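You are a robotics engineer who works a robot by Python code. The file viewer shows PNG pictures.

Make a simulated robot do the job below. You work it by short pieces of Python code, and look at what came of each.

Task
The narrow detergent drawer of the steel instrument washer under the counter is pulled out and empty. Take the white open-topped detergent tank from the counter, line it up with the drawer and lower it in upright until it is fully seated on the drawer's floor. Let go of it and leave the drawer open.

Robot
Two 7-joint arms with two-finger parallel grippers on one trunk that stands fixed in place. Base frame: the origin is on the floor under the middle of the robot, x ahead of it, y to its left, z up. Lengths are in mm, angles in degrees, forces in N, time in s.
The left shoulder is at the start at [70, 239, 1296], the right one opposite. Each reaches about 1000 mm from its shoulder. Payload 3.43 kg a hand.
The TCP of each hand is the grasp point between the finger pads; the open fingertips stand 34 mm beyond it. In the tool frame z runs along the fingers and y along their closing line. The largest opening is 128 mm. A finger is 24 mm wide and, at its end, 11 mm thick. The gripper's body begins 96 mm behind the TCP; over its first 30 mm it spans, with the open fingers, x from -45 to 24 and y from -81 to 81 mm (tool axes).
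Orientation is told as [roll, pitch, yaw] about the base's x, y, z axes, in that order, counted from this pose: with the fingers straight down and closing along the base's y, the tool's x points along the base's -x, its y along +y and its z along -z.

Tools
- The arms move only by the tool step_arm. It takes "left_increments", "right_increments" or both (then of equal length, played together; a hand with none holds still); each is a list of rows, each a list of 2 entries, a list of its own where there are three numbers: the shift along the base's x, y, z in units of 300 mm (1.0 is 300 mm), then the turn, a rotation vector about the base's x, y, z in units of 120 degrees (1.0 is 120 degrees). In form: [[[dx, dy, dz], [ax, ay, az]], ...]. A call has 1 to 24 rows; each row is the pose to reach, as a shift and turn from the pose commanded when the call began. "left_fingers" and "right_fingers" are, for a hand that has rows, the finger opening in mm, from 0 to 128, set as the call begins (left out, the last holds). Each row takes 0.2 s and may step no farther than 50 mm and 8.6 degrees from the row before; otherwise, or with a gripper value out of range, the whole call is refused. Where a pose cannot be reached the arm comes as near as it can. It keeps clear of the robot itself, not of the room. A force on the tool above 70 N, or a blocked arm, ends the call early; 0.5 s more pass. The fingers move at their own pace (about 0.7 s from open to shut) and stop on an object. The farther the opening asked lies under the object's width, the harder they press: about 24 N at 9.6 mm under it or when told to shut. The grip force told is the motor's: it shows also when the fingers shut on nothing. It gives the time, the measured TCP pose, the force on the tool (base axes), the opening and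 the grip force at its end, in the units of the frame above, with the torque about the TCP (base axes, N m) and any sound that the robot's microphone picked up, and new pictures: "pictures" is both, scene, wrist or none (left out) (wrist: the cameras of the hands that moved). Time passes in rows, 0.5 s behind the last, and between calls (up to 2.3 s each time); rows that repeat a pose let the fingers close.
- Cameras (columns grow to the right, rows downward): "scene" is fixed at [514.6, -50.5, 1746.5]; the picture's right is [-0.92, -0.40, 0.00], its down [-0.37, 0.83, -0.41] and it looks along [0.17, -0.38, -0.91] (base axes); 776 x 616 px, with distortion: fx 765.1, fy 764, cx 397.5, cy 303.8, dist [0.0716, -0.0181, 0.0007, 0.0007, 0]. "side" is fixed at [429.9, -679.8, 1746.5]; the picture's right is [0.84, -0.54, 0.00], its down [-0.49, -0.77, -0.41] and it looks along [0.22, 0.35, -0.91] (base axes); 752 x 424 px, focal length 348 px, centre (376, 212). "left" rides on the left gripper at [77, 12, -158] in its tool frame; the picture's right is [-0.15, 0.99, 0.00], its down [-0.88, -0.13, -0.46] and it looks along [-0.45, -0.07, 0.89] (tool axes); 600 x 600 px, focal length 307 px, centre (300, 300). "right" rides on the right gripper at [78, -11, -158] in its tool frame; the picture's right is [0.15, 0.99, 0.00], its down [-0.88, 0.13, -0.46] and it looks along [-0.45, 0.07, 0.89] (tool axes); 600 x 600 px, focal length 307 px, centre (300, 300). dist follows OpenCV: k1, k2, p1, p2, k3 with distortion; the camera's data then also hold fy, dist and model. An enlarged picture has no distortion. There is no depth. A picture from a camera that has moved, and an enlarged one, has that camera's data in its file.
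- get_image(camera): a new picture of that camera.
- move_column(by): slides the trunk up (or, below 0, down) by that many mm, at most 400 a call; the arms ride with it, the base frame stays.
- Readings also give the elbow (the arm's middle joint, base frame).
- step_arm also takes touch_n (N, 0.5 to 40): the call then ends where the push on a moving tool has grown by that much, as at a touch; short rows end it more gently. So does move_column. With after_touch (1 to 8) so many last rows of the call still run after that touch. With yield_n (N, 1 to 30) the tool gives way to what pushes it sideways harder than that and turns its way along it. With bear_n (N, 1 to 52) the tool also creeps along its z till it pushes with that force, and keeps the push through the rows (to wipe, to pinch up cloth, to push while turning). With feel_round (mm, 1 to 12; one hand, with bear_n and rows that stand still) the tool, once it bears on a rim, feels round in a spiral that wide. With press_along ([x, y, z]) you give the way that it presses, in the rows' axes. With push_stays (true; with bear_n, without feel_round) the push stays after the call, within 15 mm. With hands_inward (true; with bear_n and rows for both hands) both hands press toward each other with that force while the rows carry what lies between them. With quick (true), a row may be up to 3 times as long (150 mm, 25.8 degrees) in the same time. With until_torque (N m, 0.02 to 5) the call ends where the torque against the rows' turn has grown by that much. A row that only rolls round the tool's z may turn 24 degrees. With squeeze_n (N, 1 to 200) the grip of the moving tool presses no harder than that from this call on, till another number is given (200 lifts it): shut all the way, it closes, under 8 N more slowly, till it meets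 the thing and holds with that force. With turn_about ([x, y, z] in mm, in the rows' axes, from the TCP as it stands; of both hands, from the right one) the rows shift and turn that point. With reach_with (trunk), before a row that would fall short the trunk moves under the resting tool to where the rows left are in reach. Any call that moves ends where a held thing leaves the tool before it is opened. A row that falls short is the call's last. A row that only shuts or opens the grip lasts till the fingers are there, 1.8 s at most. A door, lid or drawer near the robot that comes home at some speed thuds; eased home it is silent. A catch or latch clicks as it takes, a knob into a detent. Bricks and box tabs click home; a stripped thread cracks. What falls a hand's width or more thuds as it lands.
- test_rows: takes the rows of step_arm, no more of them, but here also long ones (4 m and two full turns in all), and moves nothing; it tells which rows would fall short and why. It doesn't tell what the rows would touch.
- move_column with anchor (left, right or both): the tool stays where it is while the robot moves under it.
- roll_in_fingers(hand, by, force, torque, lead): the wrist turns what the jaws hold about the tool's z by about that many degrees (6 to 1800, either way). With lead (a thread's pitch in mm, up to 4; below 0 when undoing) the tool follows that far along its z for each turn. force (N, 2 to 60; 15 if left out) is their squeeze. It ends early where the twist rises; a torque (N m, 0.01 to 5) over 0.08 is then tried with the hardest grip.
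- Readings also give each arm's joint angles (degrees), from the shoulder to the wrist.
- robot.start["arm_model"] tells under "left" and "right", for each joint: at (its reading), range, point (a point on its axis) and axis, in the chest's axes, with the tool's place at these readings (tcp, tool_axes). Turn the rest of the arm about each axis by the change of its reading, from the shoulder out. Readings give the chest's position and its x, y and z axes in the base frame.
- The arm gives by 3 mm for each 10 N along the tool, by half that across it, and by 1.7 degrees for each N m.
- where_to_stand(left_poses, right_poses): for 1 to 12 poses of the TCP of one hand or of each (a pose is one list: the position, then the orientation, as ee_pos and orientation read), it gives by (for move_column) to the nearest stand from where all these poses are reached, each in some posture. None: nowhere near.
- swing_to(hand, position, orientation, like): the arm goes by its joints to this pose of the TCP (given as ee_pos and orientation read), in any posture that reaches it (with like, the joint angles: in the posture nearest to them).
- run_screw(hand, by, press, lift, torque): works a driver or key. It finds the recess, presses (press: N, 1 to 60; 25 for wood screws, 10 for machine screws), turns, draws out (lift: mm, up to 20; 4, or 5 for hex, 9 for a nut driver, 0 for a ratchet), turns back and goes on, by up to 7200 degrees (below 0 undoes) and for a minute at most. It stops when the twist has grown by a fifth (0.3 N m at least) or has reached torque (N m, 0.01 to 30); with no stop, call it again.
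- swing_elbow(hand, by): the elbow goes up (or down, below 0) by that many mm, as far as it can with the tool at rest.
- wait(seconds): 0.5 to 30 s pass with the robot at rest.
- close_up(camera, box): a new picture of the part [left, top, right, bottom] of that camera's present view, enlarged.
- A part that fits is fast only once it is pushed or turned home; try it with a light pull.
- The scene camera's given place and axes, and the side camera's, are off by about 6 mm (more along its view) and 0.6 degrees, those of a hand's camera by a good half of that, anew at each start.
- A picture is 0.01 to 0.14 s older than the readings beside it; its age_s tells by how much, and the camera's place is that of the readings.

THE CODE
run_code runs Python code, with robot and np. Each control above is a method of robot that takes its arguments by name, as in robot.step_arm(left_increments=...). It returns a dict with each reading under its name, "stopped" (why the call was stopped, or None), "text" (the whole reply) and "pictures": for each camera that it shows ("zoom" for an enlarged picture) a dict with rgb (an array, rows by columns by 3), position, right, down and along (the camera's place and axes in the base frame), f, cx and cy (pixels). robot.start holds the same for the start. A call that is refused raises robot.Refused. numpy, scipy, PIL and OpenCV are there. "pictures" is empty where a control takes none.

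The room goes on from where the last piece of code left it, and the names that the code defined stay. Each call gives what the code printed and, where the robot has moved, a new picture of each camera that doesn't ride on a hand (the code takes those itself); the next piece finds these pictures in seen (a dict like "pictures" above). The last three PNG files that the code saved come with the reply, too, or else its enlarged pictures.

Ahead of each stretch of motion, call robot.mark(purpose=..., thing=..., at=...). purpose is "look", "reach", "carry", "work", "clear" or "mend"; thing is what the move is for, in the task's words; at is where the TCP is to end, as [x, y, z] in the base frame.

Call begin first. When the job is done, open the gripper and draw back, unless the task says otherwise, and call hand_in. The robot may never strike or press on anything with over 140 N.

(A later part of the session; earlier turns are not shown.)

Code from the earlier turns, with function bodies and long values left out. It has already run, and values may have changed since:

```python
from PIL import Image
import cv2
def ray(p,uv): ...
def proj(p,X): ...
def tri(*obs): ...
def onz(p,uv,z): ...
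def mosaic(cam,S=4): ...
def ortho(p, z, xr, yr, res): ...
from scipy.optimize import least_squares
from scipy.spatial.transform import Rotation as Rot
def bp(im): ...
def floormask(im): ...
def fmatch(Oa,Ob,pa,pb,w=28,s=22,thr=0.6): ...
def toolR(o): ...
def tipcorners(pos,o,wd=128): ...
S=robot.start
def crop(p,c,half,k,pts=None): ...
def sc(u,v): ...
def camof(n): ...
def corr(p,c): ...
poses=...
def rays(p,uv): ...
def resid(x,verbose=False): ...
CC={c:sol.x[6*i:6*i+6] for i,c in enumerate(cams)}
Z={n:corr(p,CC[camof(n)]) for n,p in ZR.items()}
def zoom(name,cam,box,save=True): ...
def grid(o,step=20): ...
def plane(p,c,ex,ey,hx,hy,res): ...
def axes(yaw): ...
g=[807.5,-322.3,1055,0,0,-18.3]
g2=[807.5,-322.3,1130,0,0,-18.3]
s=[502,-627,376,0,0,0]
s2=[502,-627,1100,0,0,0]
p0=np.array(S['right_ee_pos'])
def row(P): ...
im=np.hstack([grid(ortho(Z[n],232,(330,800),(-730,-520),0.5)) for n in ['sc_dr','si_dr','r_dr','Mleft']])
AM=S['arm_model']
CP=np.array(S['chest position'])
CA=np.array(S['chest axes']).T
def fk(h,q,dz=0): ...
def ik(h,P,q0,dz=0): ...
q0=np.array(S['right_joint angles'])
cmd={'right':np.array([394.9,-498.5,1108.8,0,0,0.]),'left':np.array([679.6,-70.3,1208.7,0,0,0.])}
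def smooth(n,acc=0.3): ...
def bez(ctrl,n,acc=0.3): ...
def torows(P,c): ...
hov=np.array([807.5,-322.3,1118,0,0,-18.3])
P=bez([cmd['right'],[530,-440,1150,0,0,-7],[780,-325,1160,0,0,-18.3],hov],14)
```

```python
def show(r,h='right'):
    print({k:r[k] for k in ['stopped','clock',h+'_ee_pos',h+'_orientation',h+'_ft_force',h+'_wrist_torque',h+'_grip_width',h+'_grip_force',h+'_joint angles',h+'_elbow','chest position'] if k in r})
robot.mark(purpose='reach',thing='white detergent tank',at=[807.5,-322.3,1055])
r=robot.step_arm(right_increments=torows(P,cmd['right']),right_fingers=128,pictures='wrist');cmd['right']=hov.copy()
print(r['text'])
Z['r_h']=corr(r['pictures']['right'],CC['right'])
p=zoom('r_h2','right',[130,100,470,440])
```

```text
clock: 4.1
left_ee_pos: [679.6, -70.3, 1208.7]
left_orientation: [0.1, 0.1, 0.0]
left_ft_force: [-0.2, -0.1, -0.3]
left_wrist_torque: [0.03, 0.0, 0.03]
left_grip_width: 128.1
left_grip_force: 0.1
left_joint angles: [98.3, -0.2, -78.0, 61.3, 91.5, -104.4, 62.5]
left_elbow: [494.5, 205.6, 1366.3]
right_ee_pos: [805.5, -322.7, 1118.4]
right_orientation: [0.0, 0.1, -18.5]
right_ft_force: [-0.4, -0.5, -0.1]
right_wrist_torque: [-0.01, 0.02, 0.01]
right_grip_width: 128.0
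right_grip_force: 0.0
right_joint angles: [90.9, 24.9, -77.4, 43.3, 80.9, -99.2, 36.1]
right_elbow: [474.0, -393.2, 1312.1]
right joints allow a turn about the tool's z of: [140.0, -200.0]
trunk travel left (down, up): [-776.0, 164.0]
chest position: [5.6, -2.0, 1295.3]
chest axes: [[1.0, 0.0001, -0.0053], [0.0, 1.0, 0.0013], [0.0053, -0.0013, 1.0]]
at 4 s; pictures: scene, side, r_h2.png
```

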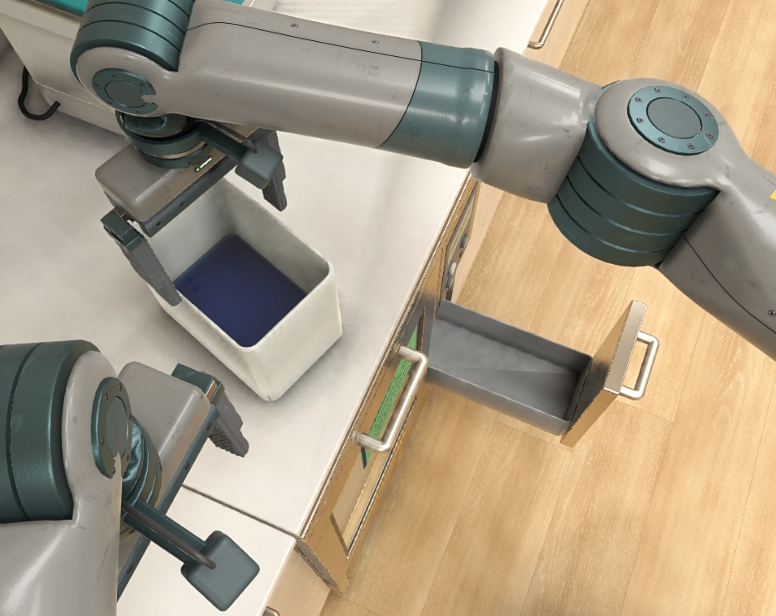

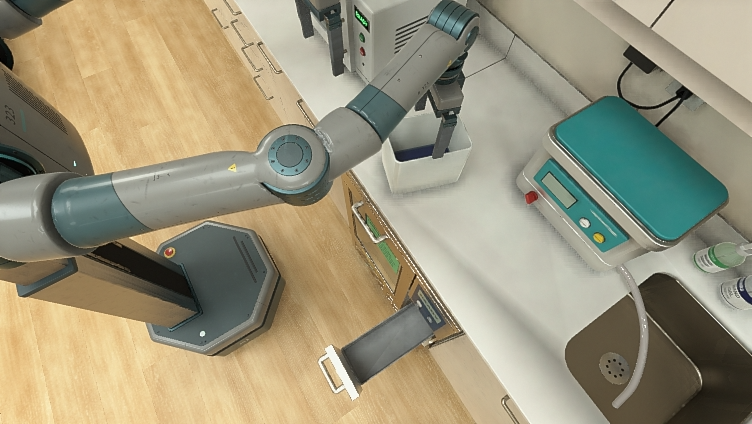

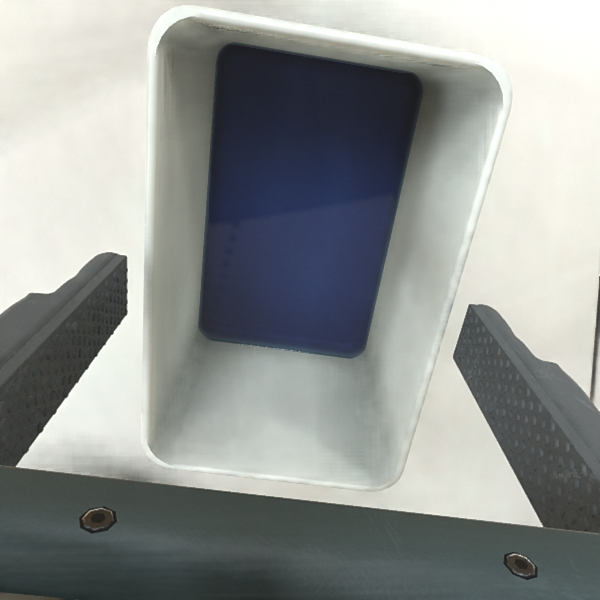

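```python
rr=robot.get_image(camera='right');print(rr['text'],rr['pictures']['right']['position'],r['pictures']['right']['position'])
ex,ey=axes(-18.5)
tcp=np.array(r['right_ee_pos'])
a=grid(plane(Z['r_h2'],[tcp[0],tcp[1],1070],ex,ey,110,80,0.2),10)
b=grid(plane(Z['r_h2'],[tcp[0],tcp[1],tcp[2]-33.3],ex,ey,110,80,0.2),10)
Image.fromarray(np.hstack([a,b])).save('a.png')
im,xs,ys=plane(Z['r_h2'],[tcp[0],tcp[1],1070],ex,ey,110,80,0.2)
for x in(-60,-30,50):
    pr=im[np.abs(xs-x)<8].mean((0,2))
    print(x,[(round(y,1),int(v)) for y,v in zip(ys[::2],pr[::2]) if 56<abs(y)<65])
```

```text
taken [ 732.1 -308.8 1277.4] [ 732.1 -308.8 1277.4]
-60 [(np.float64(64.8), 242), (np.float64(64.4), 249), (np.float64(64.0), 252), (np.float64(63.6), 253), (np.float64(63.2), 253), (np.float64(62.8), 244), (np.float64(62.4), 229), (np.float64(62.0), 218), (np.float64(61.6), 215), (np.float64(61.2), 213), (np.float64(60.8), 210), (np.float64(60.4), 208), (np.float64(60.0), 206), (np.float64(59.6), 205), (np.float64(59.2), 202), (np.float64(58.8), 199), (np.float64(58.4), 197), (np.float64(58.0), 195), (np.float64(57.6), 194), (np.float64(57.2), 192), (np.float64(56.8), 191), (np.float64(56.4), 190), (np.float64(-56.0), 166), (np.float64(-56.4), 175), (np.float64(-56.8), 191), (np.float64(-57.2), 204), (np.float64(-57.6), 217), (np.float64(-58.0), 228), (np.float64(-58.4), 238), (np.float64(-58.8), 244), (np.float64(-59.2), 249), (np.float64(-59.6), 238), (np.float64(-60.0), 234), (np.float64(-60.4), 241), (np.float64(-60.8), 241), (np.float64(-61.2), 241), (np.float64(-61.6), 240), (np.float64(-62.0), 239), (np.float64(-62.4), 239), (np.float64(-62.8), 240), (np.float64(-63.2), 240), (np.float64(-63.6), 239), (np.float64(-64.0), 239), (np.float64(-64.4), 239), (np.float64(-64.8), 238)]
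-30 [(np.float64(64.8), 224), (np.float64(64.4), 230), (np.float64(64.0), 234), (np.float64(63.6), 235), (np.float64(63.2), 234), (np.float64(62.8), 226), (np.float64(62.4), 215), (np.float64(62.0), 207), (np.float64(61.6), 204), (np.float64(61.2), 204), (np.float64(60.8), 203), (np.float64(60.4), 201), (np.float64(60.0), 200), (np.float64(59.6), 199), (np.float64(59.2), 198), (np.float64(58.8), 197), (np.float64(58.4), 196), (np.float64(58.0), 194), (np.float64(57.6), 193), (np.float64(57.2), 192), (np.float64(56.8), 191), (np.float64(56.4), 190), (np.float64(-56.0), 164), (np.float64(-56.4), 172), (np.float64(-56.8), 186), (np.float64(-57.2), 199), (np.float64(-57.6), 210), (np.float64(-58.0), 221), (np.float64(-58.4), 229), (np.float64(-58.8), 237), (np.float64(-59.2), 244), (np.float64(-59.6), 238), (np.float64(-60.0), 237), (np.float64(-60.4), 235), (np.float64(-60.8), 235), (np.float64(-61.2), 235), (np.float64(-61.6), 236), (np.float64(-62.0), 236), (np.float64(-62.4), 236), (np.float64(-62.8), 237), (np.float64(-63.2), 237), (np.float64(-63.6), 237), (np.float64(-64.0), 237), (np.float64(-64.4), 236), (np.float64(-64.8), 236)]
50 [(np.float64(64.8), 197), (np.float64(64.4), 203), (np.float64(64.0), 207), (np.float64(63.6), 209), (np.float64(63.2), 208), (np.float64(62.8), 207), (np.float64(62.4), 203), (np.float64(62.0), 198), (np.float64(61.6), 197), (np.float64(61.2), 198), (np.float64(60.8), 197), (np.float64(60.4), 197), (np.float64(60.0), 196), (np.float64(59.6), 196), (np.float64(59.2), 195), (np.float64(58.8), 194), (np.float64(58.4), 193), (np.float64(58.0), 192), (np.float64(57.6), 192), (np.float64(57.2), 191), (np.float64(56.8), 191), (np.float64(56.4), 190), (np.float64(-56.0), 158), (np.float64(-56.4), 165), (np.float64(-56.8), 175), (np.float64(-57.2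), 187), (np.float64(-57.6), 201), (np.float64(-58.0), 211), (np.float64(-58.4), 219), (np.float64(-58.8), 225), (np.float64(-59.2), 229), (np.float64(-59.6), 228), (np.float64(-60.0), 228), (np.float64(-60.4), 233), (np.float64(-60.8), 235), (np.float64(-61.2), 235), (np.float64(-61.6), 235), (np.float64(-62.0), 235), (np.float64(-62.4), 235), (np.float64(-62.8), 236), (np.float64(-63.2), 236), (np.float64(-63.6), 237), (np.float64(-64.0), 237), (np.float64(-64.4), 237), (np.float64(-64.8), 237)]
at 4 s; pictures: a.png
```

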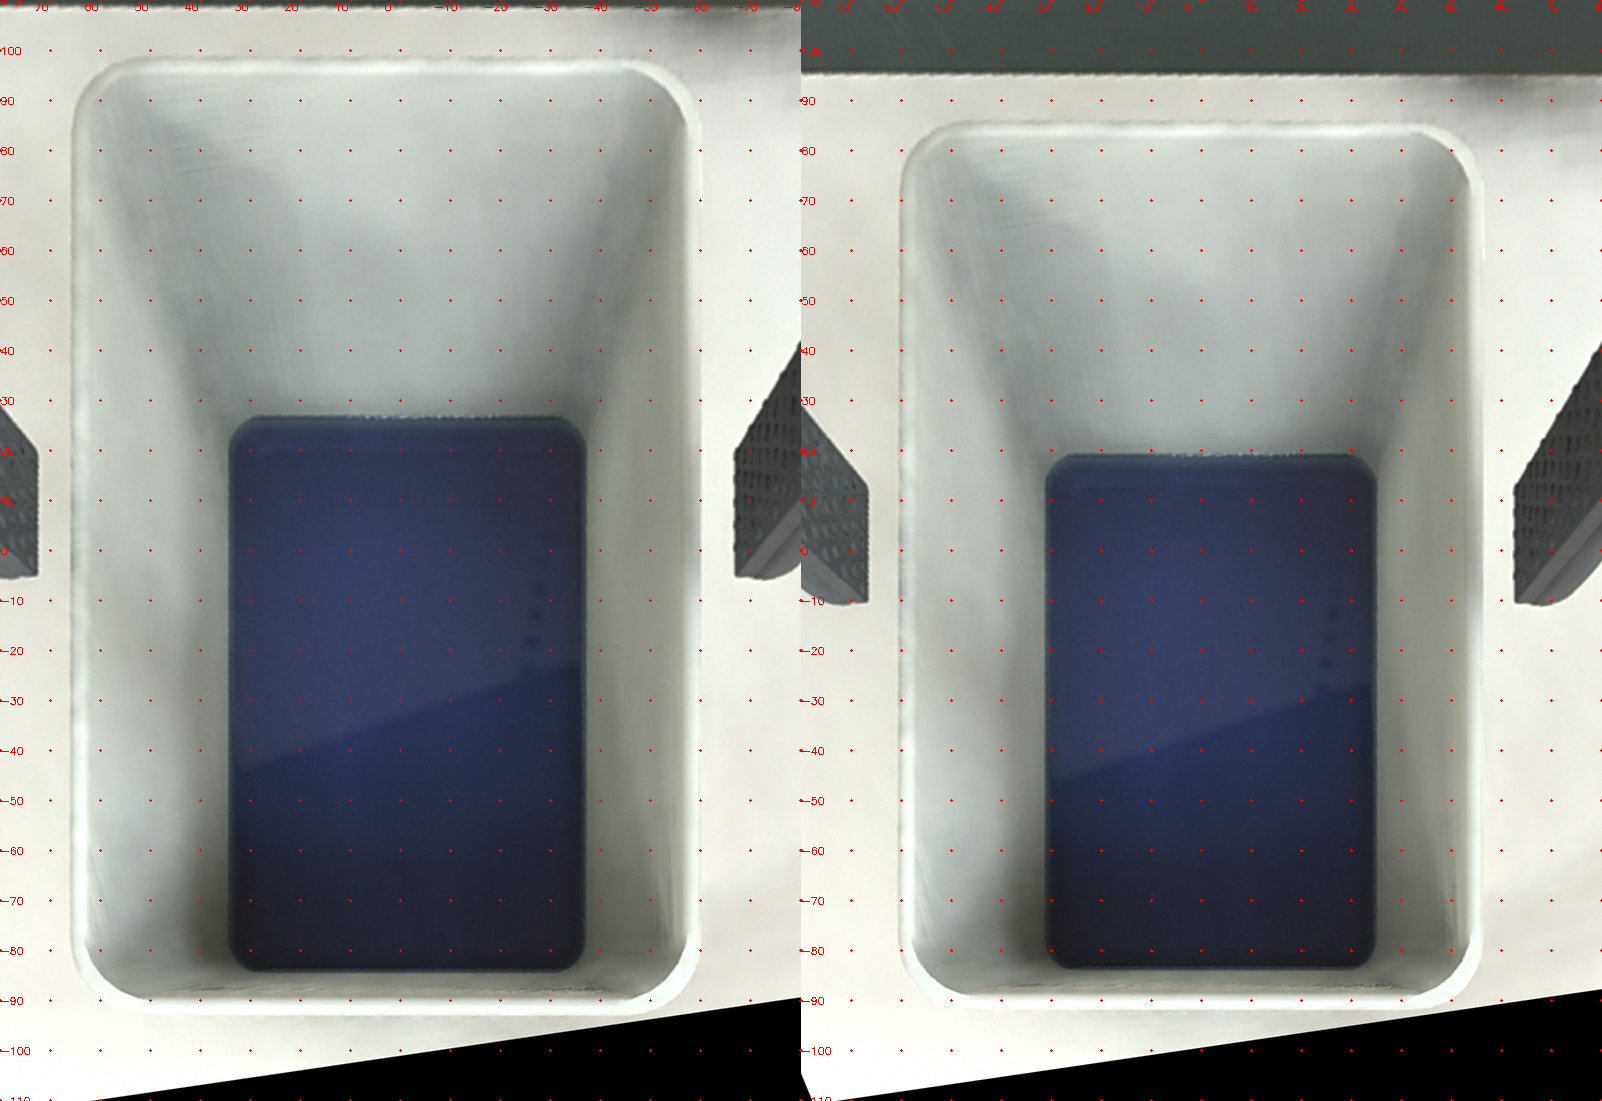

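```python
def handcal(h,key):
    p=Z['M'+h];t,R=poses[key]
    return dict(position=R.T@(p['position']-t),right=R.T@p['right'],down=R.T@p['down'],along=R.T@p['along'])
HC={'right':handcal('right','R'),'left':handcal('left','L')}
print(HC)
def attach(p,h,r):
    R=toolR(r[h+'_orientation']);q=dict(p)
    for k in('right','down','along'): q[k]=R@HC[h][k]
    q['position']=np.array(r[h+'_ee_pos'])+R@HC[h]['position'];return q
Z['r_h2']=attach(Z['r_h2'],'right',r)
zoom('sc_h','scene',[110,160,350,360],False);zoom('si_h','side',[375,100,480,175],False)
def pads(r,w=None):
    R=toolR(r['right_orientation']);w=w or r['right_grip_width']
    return np.array([np.array(r['right_ee_pos'])+R@np.array([i*11.6,s*w/2,33.3]) for i in(-1,1) for s in(-1,1)])
def over(n,pts,k=2):
    im=cv2.resize(Z[n]['rgb'],None,fx=k,fy=k,interpolation=cv2.INTER_CUBIC)
    for uv in proj(Z[n],pts)*k: cv2.circle(im,(int(uv[0]),int(uv[1])),2,(255,0,0),-1)
    return im
Image.fromarray(over('sc_h',pads(r))).save('a.png');Image.fromarray(over('si_h',pads(r))).save('b.png')
ex,ey=axes(-18.4)
im=np.hstack([grid(plane(Z[n],[807.5,-322.3,1070.5],ex,ey,110,75,0.25),10) for n in ['sc_h','si_h','r_h2']])
Image.fromarray(im).save('c.png')
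```

```text
{'right': {'position': array([  78.3 ,   -9.95, -157.63]), 'right': array([0.14, 0.99, 0.  ]), 'down': array([-0.88,  0.13, -0.46]), 'along': array([-0.45,  0.06,  0.89])}, 'left': {'position': array([  79.7 ,   12.54, -154.88]), 'right': array([-0.14,  0.99,  0.  ]), 'down': array([-0.88, -0.12, -0.46]), 'along': array([-0.45, -0.07,  0.89])}}
at 4 s; pictures: a.png, b.png, c.png
```

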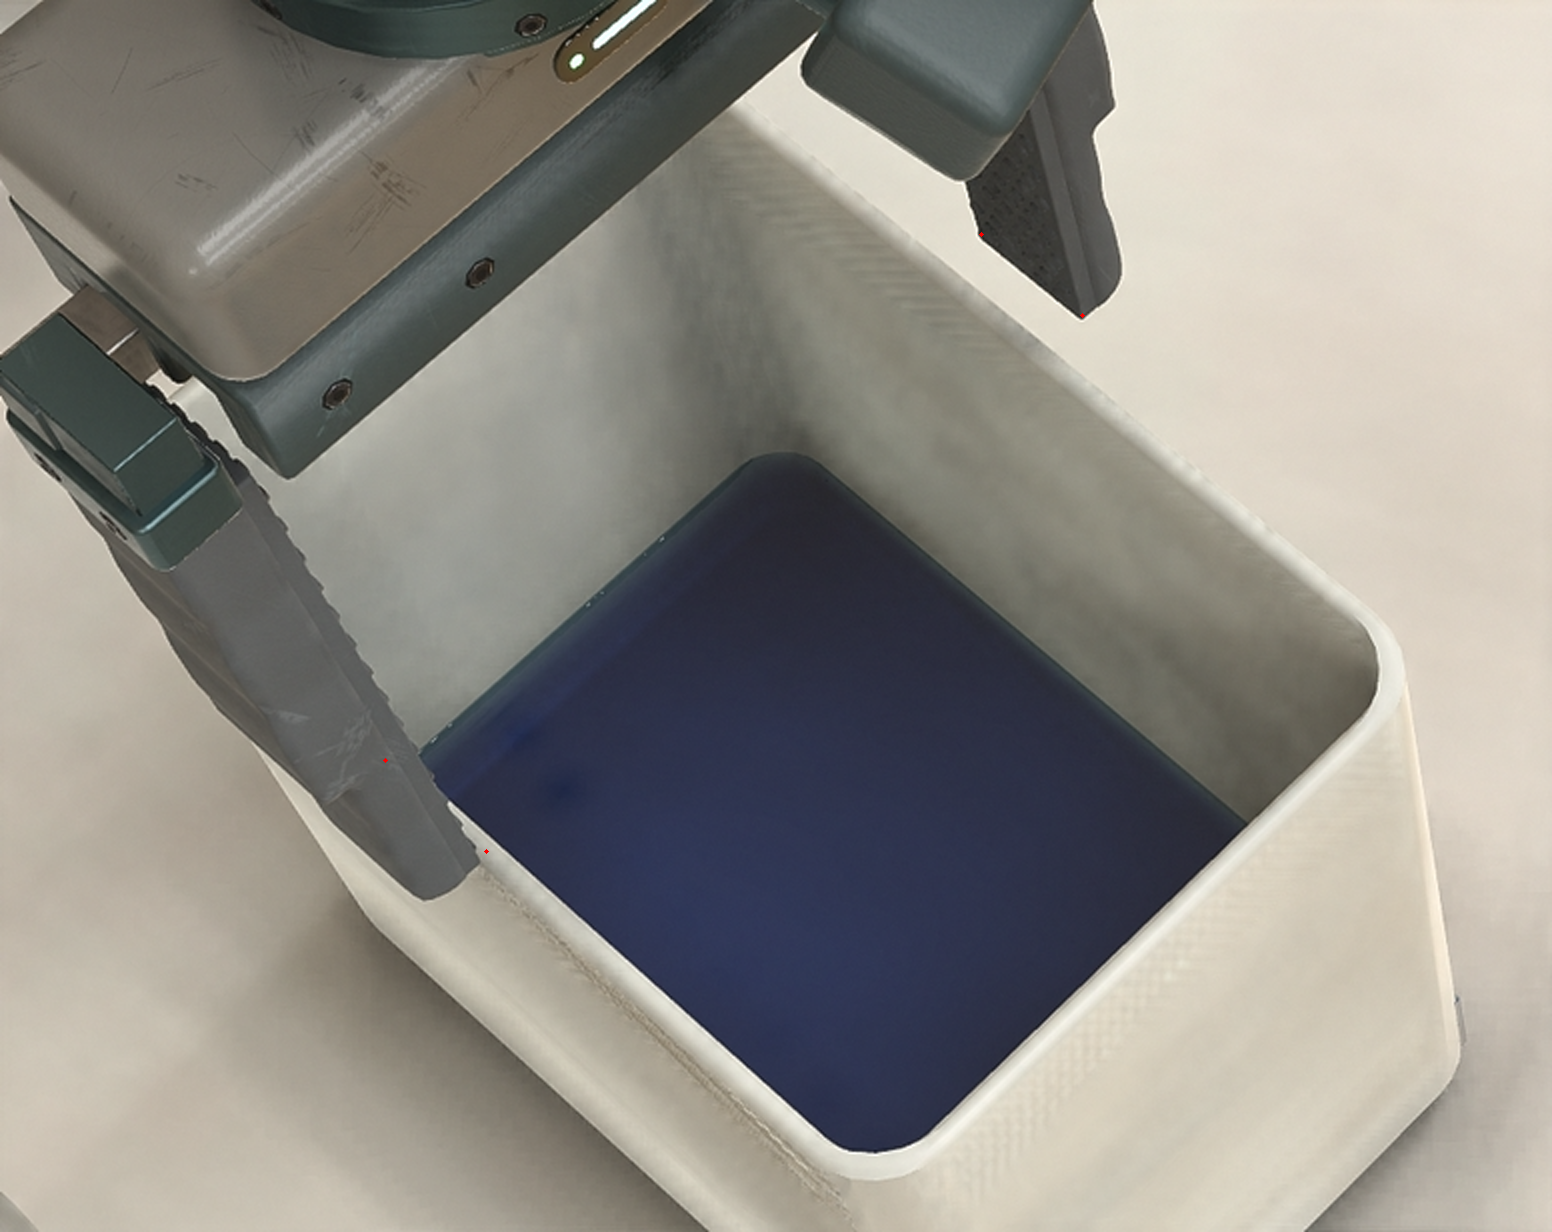

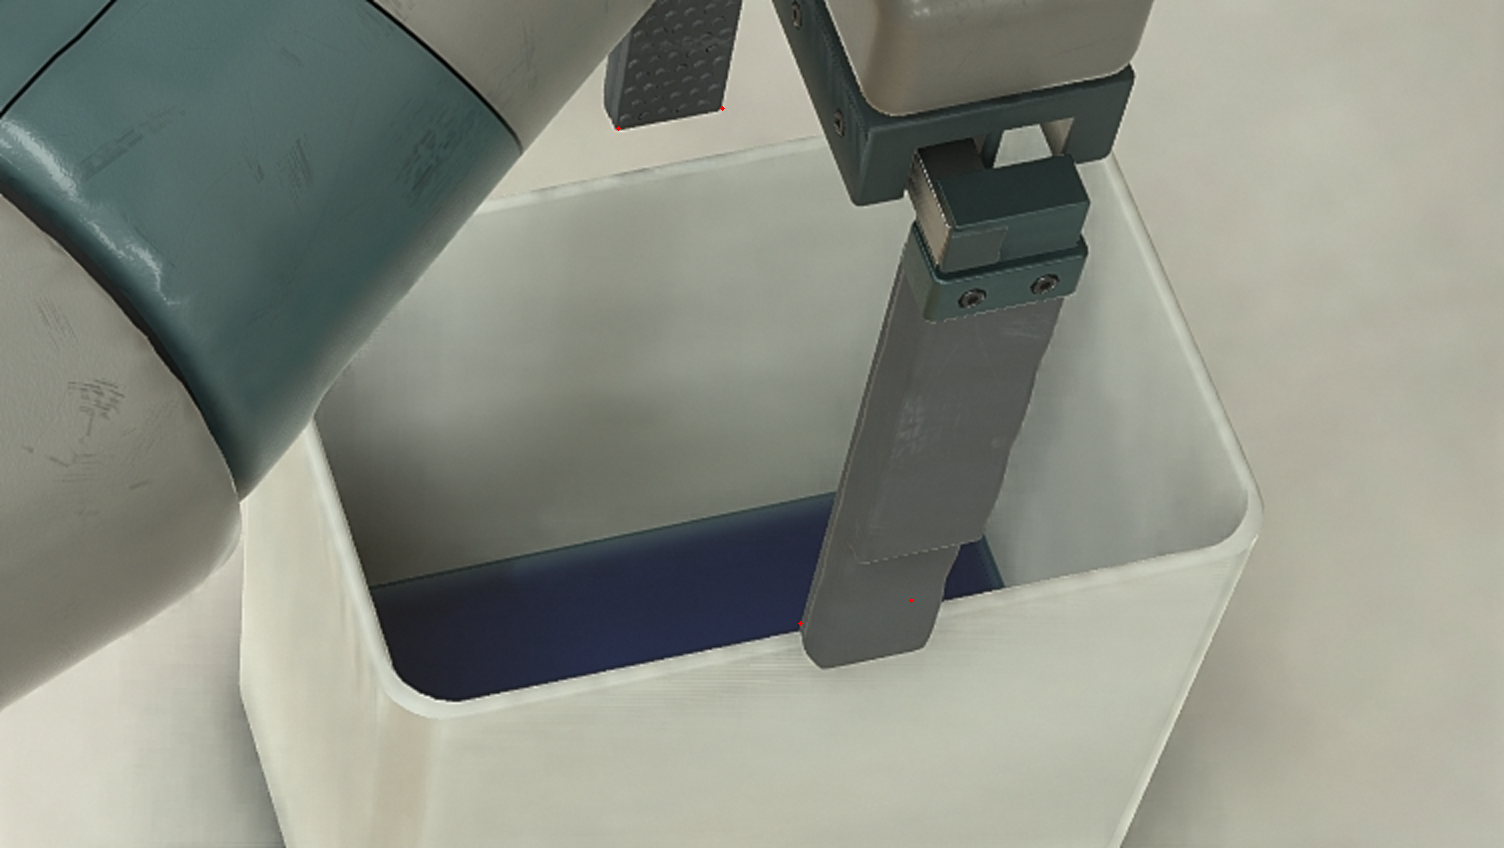

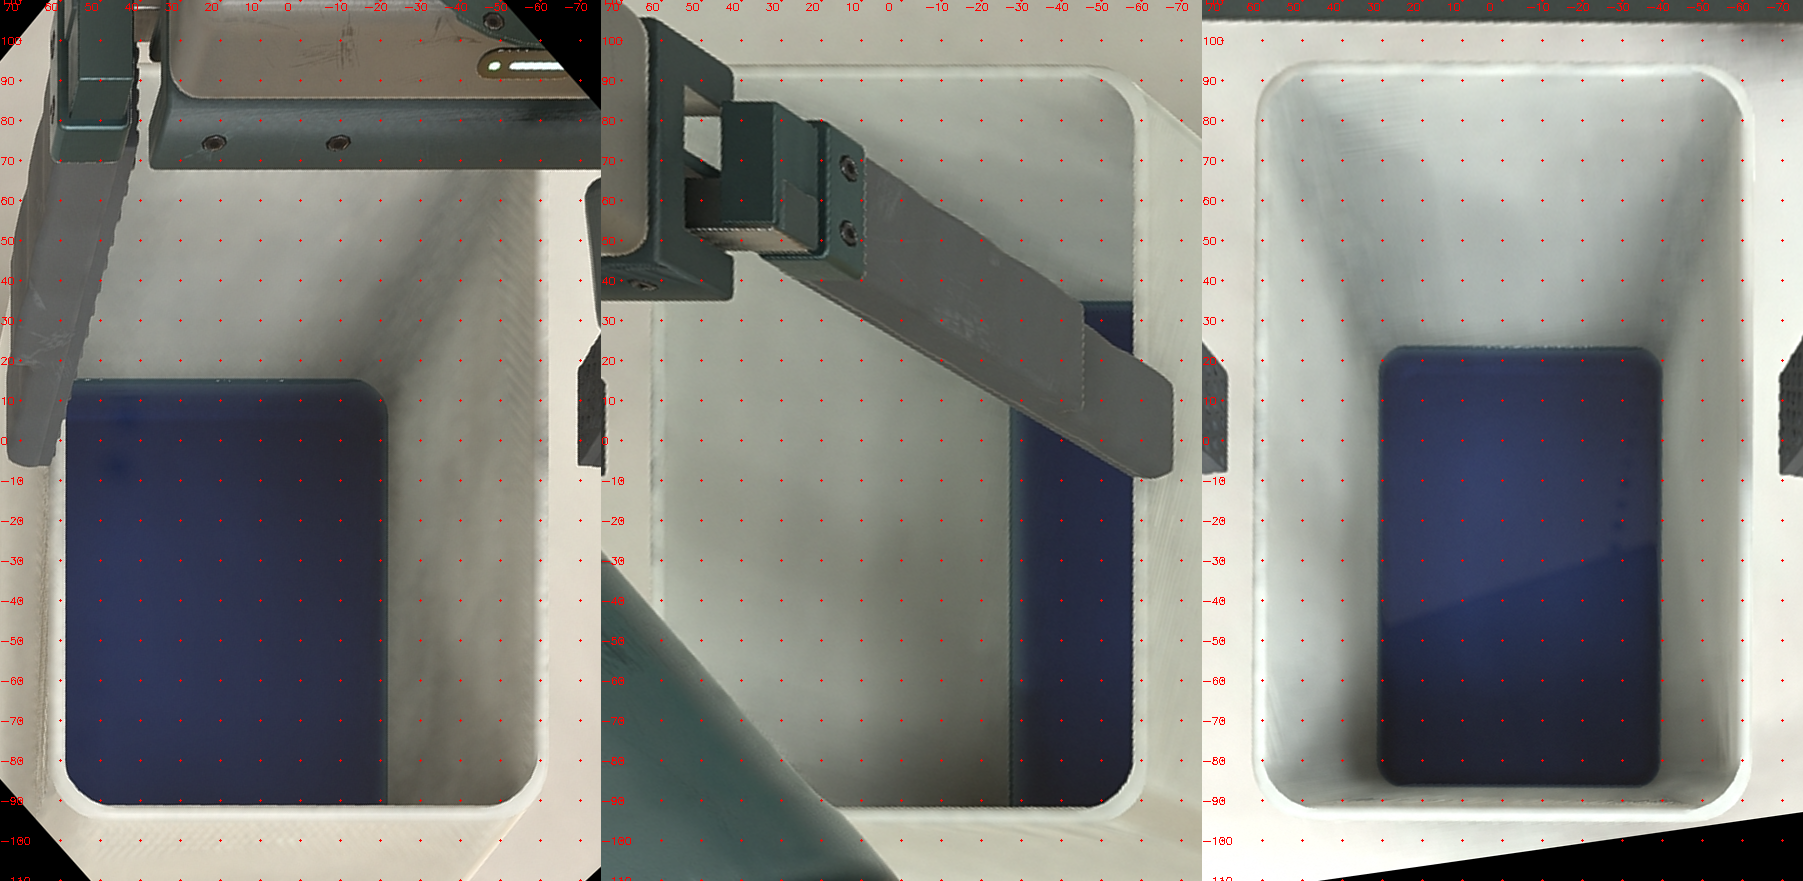

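```python
def go(P,h='right',**kw):
    P=np.array(P,float)
    r=robot.step_arm(**{h+'_increments':torows(P,cmd[h])},**kw)
    cmd[h]=P[-1].copy();show(r,h);return r
c=cmd['right']
P=[c+[1.2,0.2,-3,0,0,0.1],c+[1.7,0.3,-7,0,0,0.1]]+[c+[1.7,0.3,z,0,0,0.1] for z in np.linspace(-12,-64,12)]
robot.mark(purpose='reach',thing='white detergent tank',at=[807.3,-322.4,1054])
r=go(P,touch_n=5)
print(r['text'])
p=zoom('r_g','right',[80,60,520,500]);Z['r_g']=attach(p,'right',r)
```

```text
{'stopped': None, 'clock': 7.6, 'right_ee_pos': [807.5, -320.8, 1055.8], 'right_orientation': [0.0, 0.1, -18.5], 'right_ft_force': [0.6, 0.1, -0.2], 'right_wrist_torque': [0.0, -0.01, -0.02], 'right_grip_width': 128.0, 'right_grip_force': 0.0, 'right_joint angles': [86.5, 25.2, -79.4, 43.9, 81.1, -93.8, 36.4], 'right_elbow': [470.5, -391.5, 1275.3], 'chest position': [7.8, -3.0, 1294.8]}
clock: 7.6
left_ee_pos: [679.5, -70.3, 1208.7]
left_orientation: [0.1, 0.1, 0.0]
left_ft_force: [-0.4, -0.2, 0.3]
left_wrist_torque: [0.01, -0.02, 0.02]
left_grip_width: 128.1
left_grip_force: 0.1
left_joint angles: [98.4, -0.2, -78.0, 61.2, 91.5, -104.4, 62.5]
left_elbow: [494.7, 208.5, 1364.4]
right_ee_pos: [807.5, -320.8, 1055.8]
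right_orientation: [0.0, 0.1, -18.5]
right_ft_force: [0.6, 0.1, -0.2]
right_wrist_torque: [0.0, -0.01, -0.02]
right_grip_width: 128.0
right_grip_force: 0.0
right_joint angles: [86.5, 25.2, -79.4, 43.9, 81.1, -93.8, 36.4]
right_elbow: [470.5, -391.5, 1275.3]
right joints allow a turn about the tool's z of: [140.0, -200.0]
trunk travel left (down, up): [-776.0, 164.0]
chest position: [7.8, -3.0, 1294.8]
chest axes: [[1.0, 0.0, -0.0053], [0.0, 1.0, 0.0013], [0.0053, -0.0013, 1.0]]
at 8 s; pictures: scene, side, r_g.png
```

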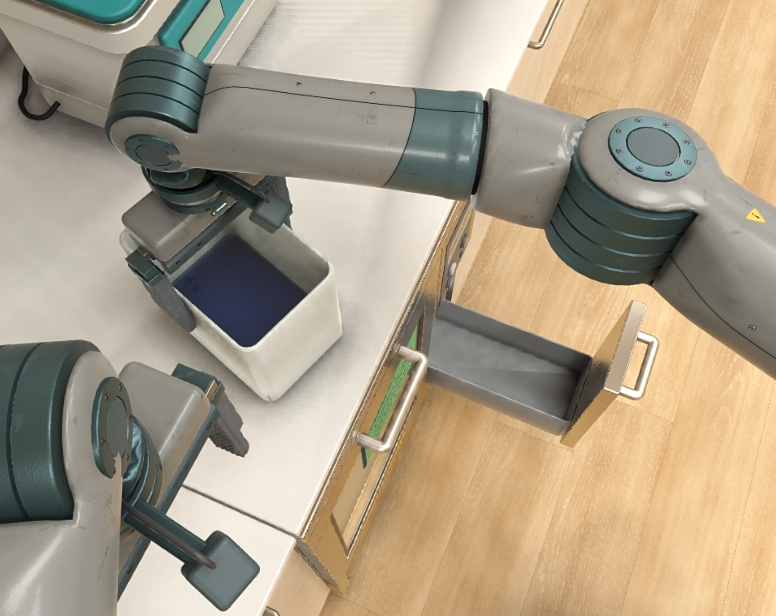

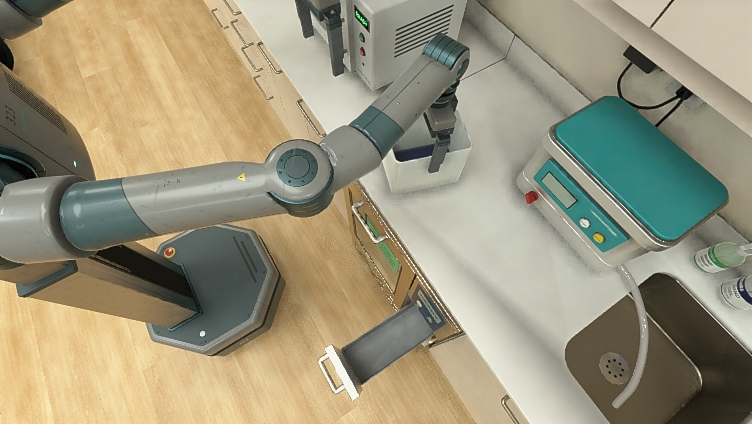

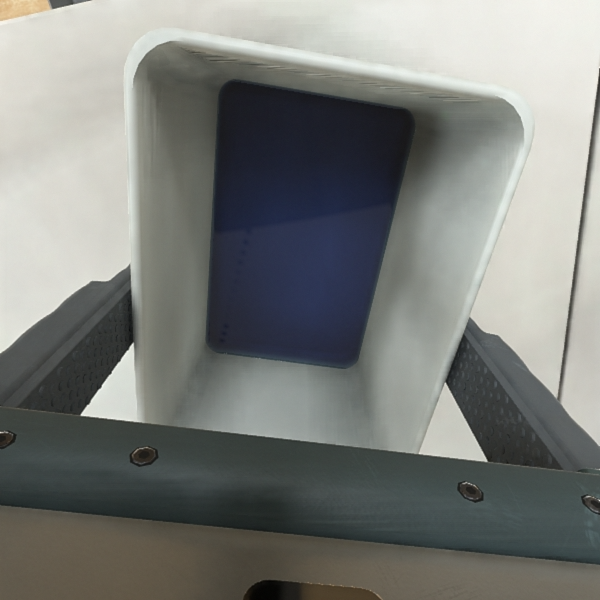

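```python
c=cmd['right']
r=go([c,c],right_fingers=100)
if r['right_grip_force']>15 and r['right_grip_width']>115:
    robot.mark(purpose='carry',thing='white detergent tank',at=[502,-627,378])
    r=go([c+s*np.array([-4,-2,40,0,0,0]) for s in smooth(5,0.5)])
p=zoom('r_l','right',[80,60,520,500]);Z['r_l']=attach(p,'right',r)
```

```text
{'stopped': None, 'clock': 8.4, 'right_ee_pos': [808.0, -320.9, 1055.4], 'right_orientation': [0.0, 0.1, -18.5], 'right_ft_force': [-2.0, -1.4, -1.1], 'right_wrist_torque': [-0.05, -0.26, -0.09], 'right_grip_width': 124.9, 'right_grip_force': 23.8, 'right_joint angles': [86.5, 25.0, -79.4, 43.4, 81.1, -93.8, 36.2], 'right_elbow': [469.3, -392.8, 1276.8], 'chest position': [7.6, -3.1, 1294.8]}
{'stopped': None, 'clock': 10.7, 'right_ee_pos': [803.2, -322.6, 1094.1], 'right_orientation': [0.0, 0.2, -18.5], 'right_ft_force': [0.0, -0.3, -5.5], 'right_wrist_torque': [0.0, 0.03, 0.0], 'right_grip_width': 124.9, 'right_grip_force': 23.9, 'right_joint angles': [89.1, 26.0, -78.1, 45.5, 81.3, -97.5, 37.2], 'right_elbow': [470.9, -396.9, 1295.8], 'chest position': [7.8, -3.0, 1294.9]}
at 11 s; pictures: scene, side, r_l.png
```

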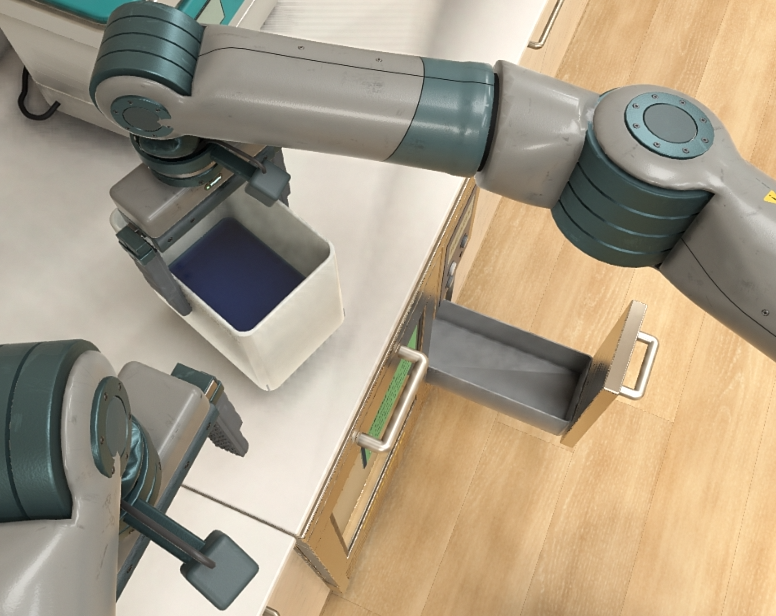

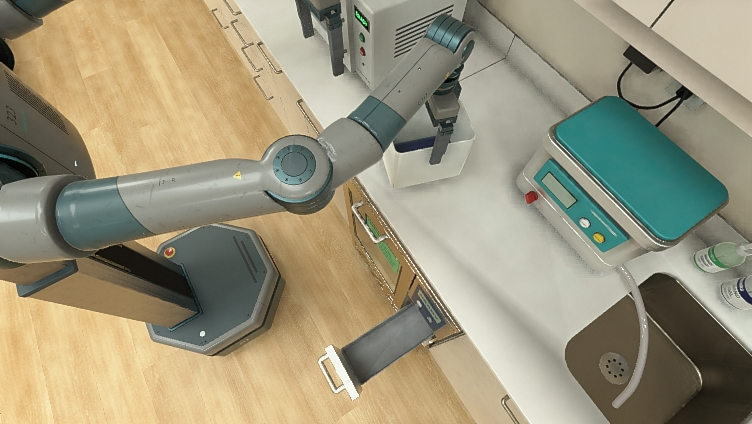

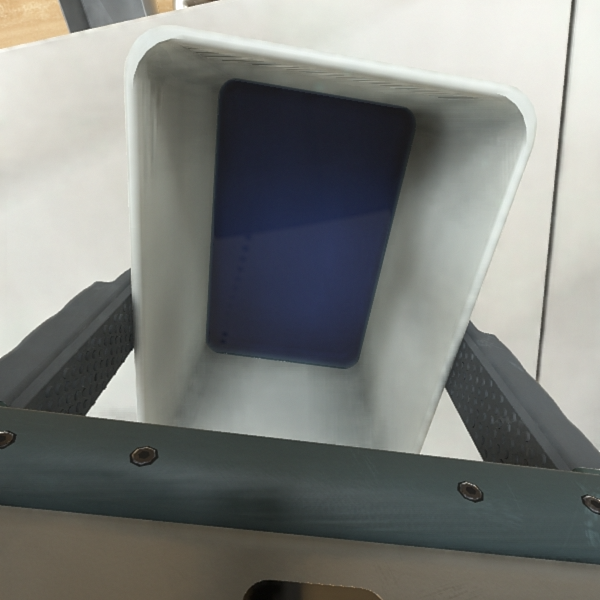

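```python
c=cmd['right'].copy();print(c)
T=np.array([502.5,-627,740,0,0,0.2])
P=bez([c,[680,-420,1100,0,0,-10],[480,-600,1110,0,0,0.2],[490,-627,1110,0,0,0.2],[502.5,-627,1000,0,0,0.2],T],22,0.28)
def clear(p):
    ex,ey=axes(p[5]);xm=p[0]+94*abs(ex[0])+62*abs(ey[0]);zb=p[2]-145
    return np.hypot(max(0,640-xm),max(0,zb-910))
for p,d in zip(P,np.linalg.norm(np.diff(np.vstack([c,P])[:,:3],axis=0),axis=1)): print(p,round(d),round(clear(p)))
print(robot.test_rows(right_increments=torows(P,c))['text'])
ex,ey=axes(r['right_orientation'][2]);tcp=np.array(r['right_ee_pos'])
Image.fromarray(grid(plane(Z['r_l'],tcp+[0,0,15],ex,ey,110,80,0.25),10)).save('a.png')
```

```text
[ 805.2 -324.  1094.     0.     0.   -18.2]
[ 800.75 -327.43 1094.21    0.      0.    -17.91] 6 39
[ 788.22 -337.2  1094.82    0.      0.    -17.11] 16 40
[ 768.56 -352.89 1095.76    0.      0.    -15.88] 25 41
[ 743.2  -373.65 1096.97    0.      0.    -14.34] 33 42
[ 713.92 -398.31 1098.27    0.      0.    -12.6 ] 38 43
[ 682.7  -425.39 1099.45    0.      0.    -10.79] 41 44
[ 651.4  -453.38 1100.18    0.      0.     -8.99] 42 45
[ 620.57 -481.9  1100.09    0.      0.     -7.24] 42 45
[ 590.36 -511.02 1098.46    0.      0.     -5.53] 42 43
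[ 561.09 -540.77 1093.85    0.      0.     -3.86] 42 39
[ 533.89 -570.69 1082.87    0.      0.     -2.28] 42 30
[ 512.78 -597.33 1058.9     0.      0.     -0.97] 42 32
[ 502.85 -613.56 1021.81    0.      0.     -0.26] 42 43
[ 500.17 -621.06  980.63    0.      0.      0.02] 42 46
[ 500.07 -624.47  938.77    0.      0.      0.14] 42 46
[ 500.74 -626.02  896.81    0.      0.      0.18] 42 45
[ 501.49 -626.68  855.58    0.      0.      0.2 ] 41 44
[ 502.04 -626.92  817.52    0.      0.      0.2 ] 38 44
[ 502.35 -626.99  785.09    0.      0.      0.2 ] 32 43
[ 502.47 -627.    760.4     0.      0.      0.2 ] 25 43
[ 502.5  -627.    745.04    0.      0.      0.2 ] 15 43
[ 502.5 -627.   740.     0.     0.     0.2] 5 43
every row is in reach
at 11 s; pictures: scene, side, a.png
```

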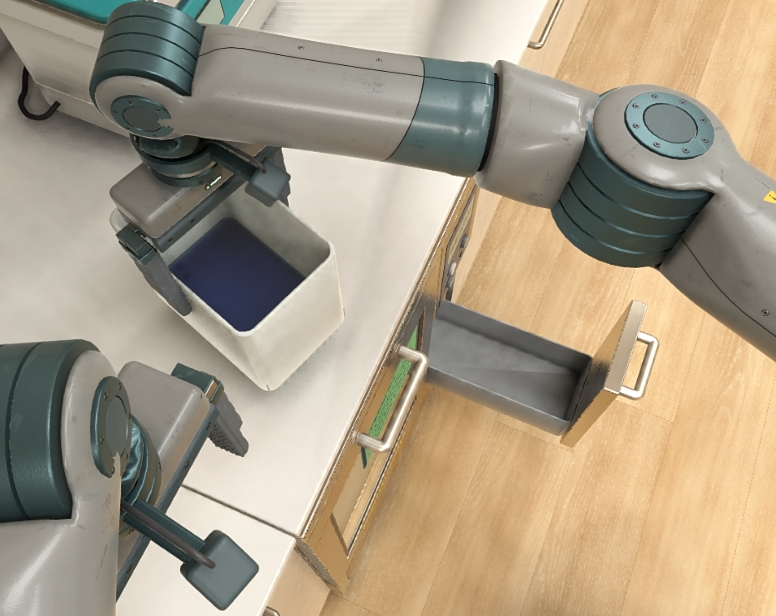

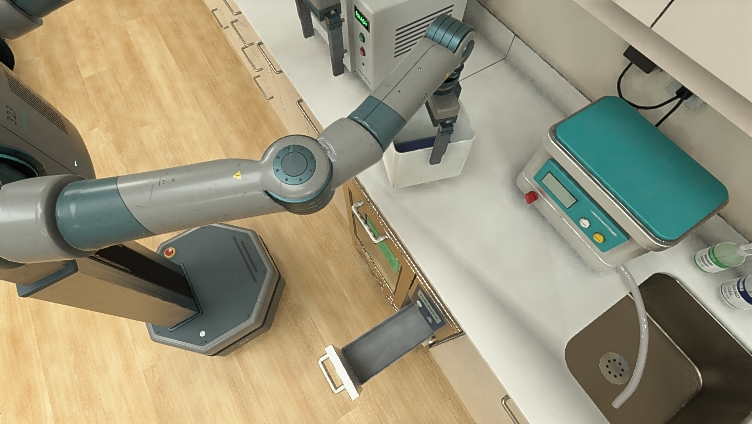

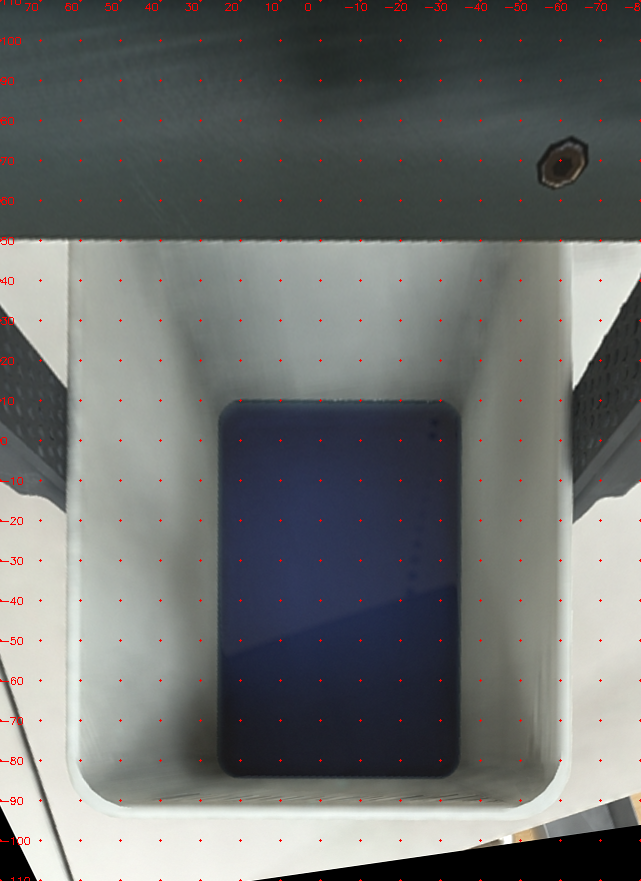

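```python
robot.mark(purpose='carry',thing='white detergent tank',at=[502,-627,378])
r=go(P,pictures='wrist');show(r,'left')
Z['r_c']=attach(r['pictures']['right'],'right',r)
Image.fromarray(Z['r_c']['rgb']).save('a.png')
```

```text
{'stopped': None, 'clock': 15.9, 'right_ee_pos': [498.3, -624.4, 741.0], 'right_orientation': [0.3, 0.3, 0.3], 'right_ft_force': [0.2, 0.6, -5.8], 'right_wrist_torque': [0.02, 0.0, -0.01], 'right_grip_width': 124.9, 'right_grip_force': 24.0, 'right_joint angles': [52.4, 67.9, -88.3, 73.6, 85.4, -54.3, 6.7], 'right_elbow': [221.5, -624.1, 1182.2], 'chest position': [5.7, -3.9, 1295.4]}
{'stopped': None, 'clock': 15.9, 'left_ee_pos': [679.8, -70.5, 1208.5], 'left_orientation': [0.1, 0.1, 0.0], 'left_ft_force': [0.2, 0.9, 0.0], 'left_wrist_torque': [-0.01, -0.02, 0.01], 'left_grip_width': 128.1, 'left_grip_force': 0.0, 'left_joint angles': [98.1, 0.0, -77.8, 61.2, 91.2, -104.5, 62.3], 'left_elbow': [493.3, 203.4, 1362.4], 'chest position': [5.7, -3.9, 1295.4]}
at 16 s; pictures: scene, side, a.png
```

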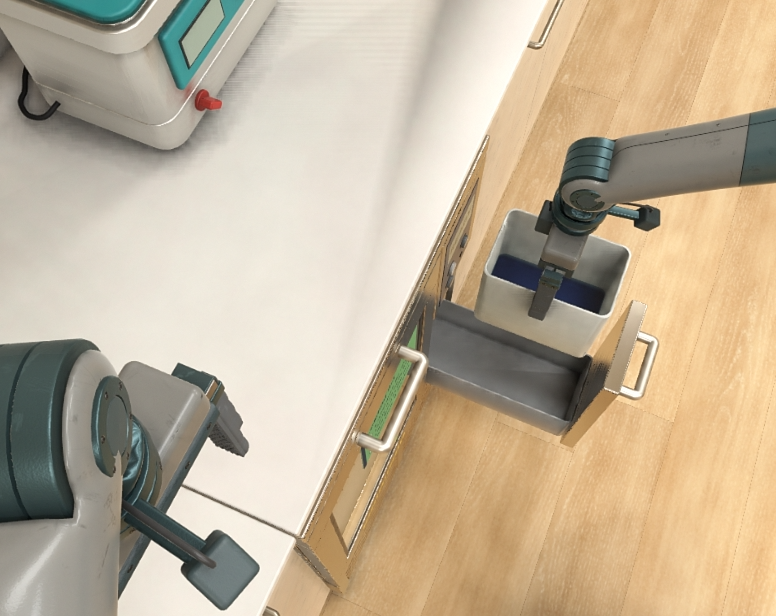

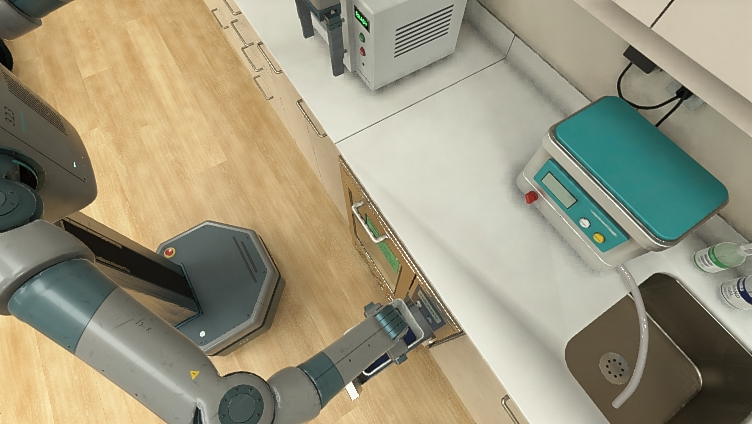

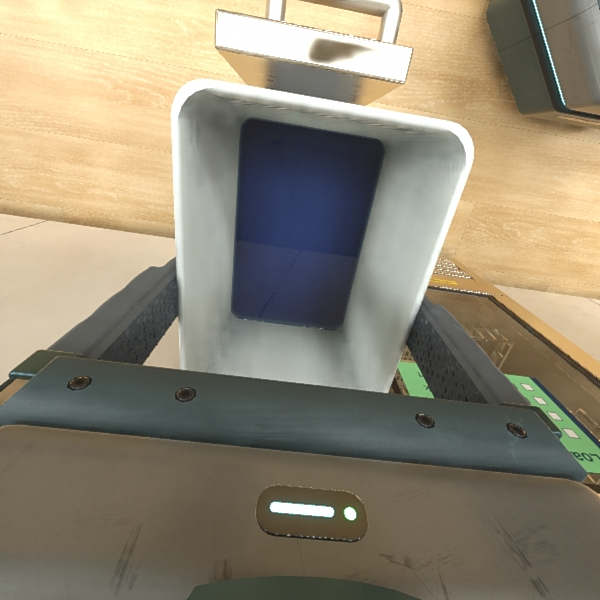

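```python
print('hand camera edge',onz(corr(seen['scene'],CC['scene']),(661,212),915))
print('panel by hand cam',[onz('r_c',uv,560) for uv in [(215,48),(405,82),(216,10),(412,48)]])
robot.mark(purpose='carry',thing='white detergent tank',at=[508,-627,378])
r=robot.move_column(by=-230);show(r);show(r,'left')
cmd['right'][2]-=230;cmd['left'][2]-=230
zoom('sc_d2','scene',[400,220,680,470])
p=zoom('l_d2','left',[0,0,250,250]);Z['l_d2']=attach(p,'left',r)
p=zoom('r_d2','right',[0,0,600,600]);Z['r_d2']=attach(p,'right',r)
```

```text
hand camera edge [ 405.8 -650.3  915. ]
panel by hand cam [array([ 357. , -718.7,  560. ]), array([ 356. , -546.9,  560. ]), array([ 331.5, -718.5,  560. ]), array([ 331.3, -548.2,  560. ])]
{'stopped': None, 'clock': 19.2, 'right_ee_pos': [499.6, -625.0, 511.9], 'right_orientation': [-0.1, 0.2, 0.1], 'right_ft_force': [0.6, 0.5, -5.7], 'right_wrist_torque': [-0.02, 0.03, 0.01], 'right_grip_width': 124.9, 'right_grip_force': 24.1, 'right_joint angles': [53.9, 67.9, -90.4, 73.6, 85.6, -53.7, 7.1], 'right_elbow': [224.0, -620.4, 953.8], 'chest position': [5.5, -2.9, 1066.0]}
{'stopped': None, 'clock': 19.2, 'left_ee_pos': [678.6, -69.0, 981.2], 'left_orientation': [0.1, 0.1, 0.0], 'left_ft_force': [-0.5, -0.5, -0.2], 'left_wrist_torque': [0.0, 0.0, 0.01], 'left_grip_width': 128.1, 'left_grip_force': 0.0, 'left_joint angles': [98.0, -0.2, -77.3, 61.0, 90.9, -104.8, 62.2], 'left_elbow': [493.3, 201.9, 1134.5], 'chest position': [5.5, -2.9, 1066.0]}
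at 19 s; pictures: scene, side, sc_d2.png, l_d2.png, r_d2.png
```

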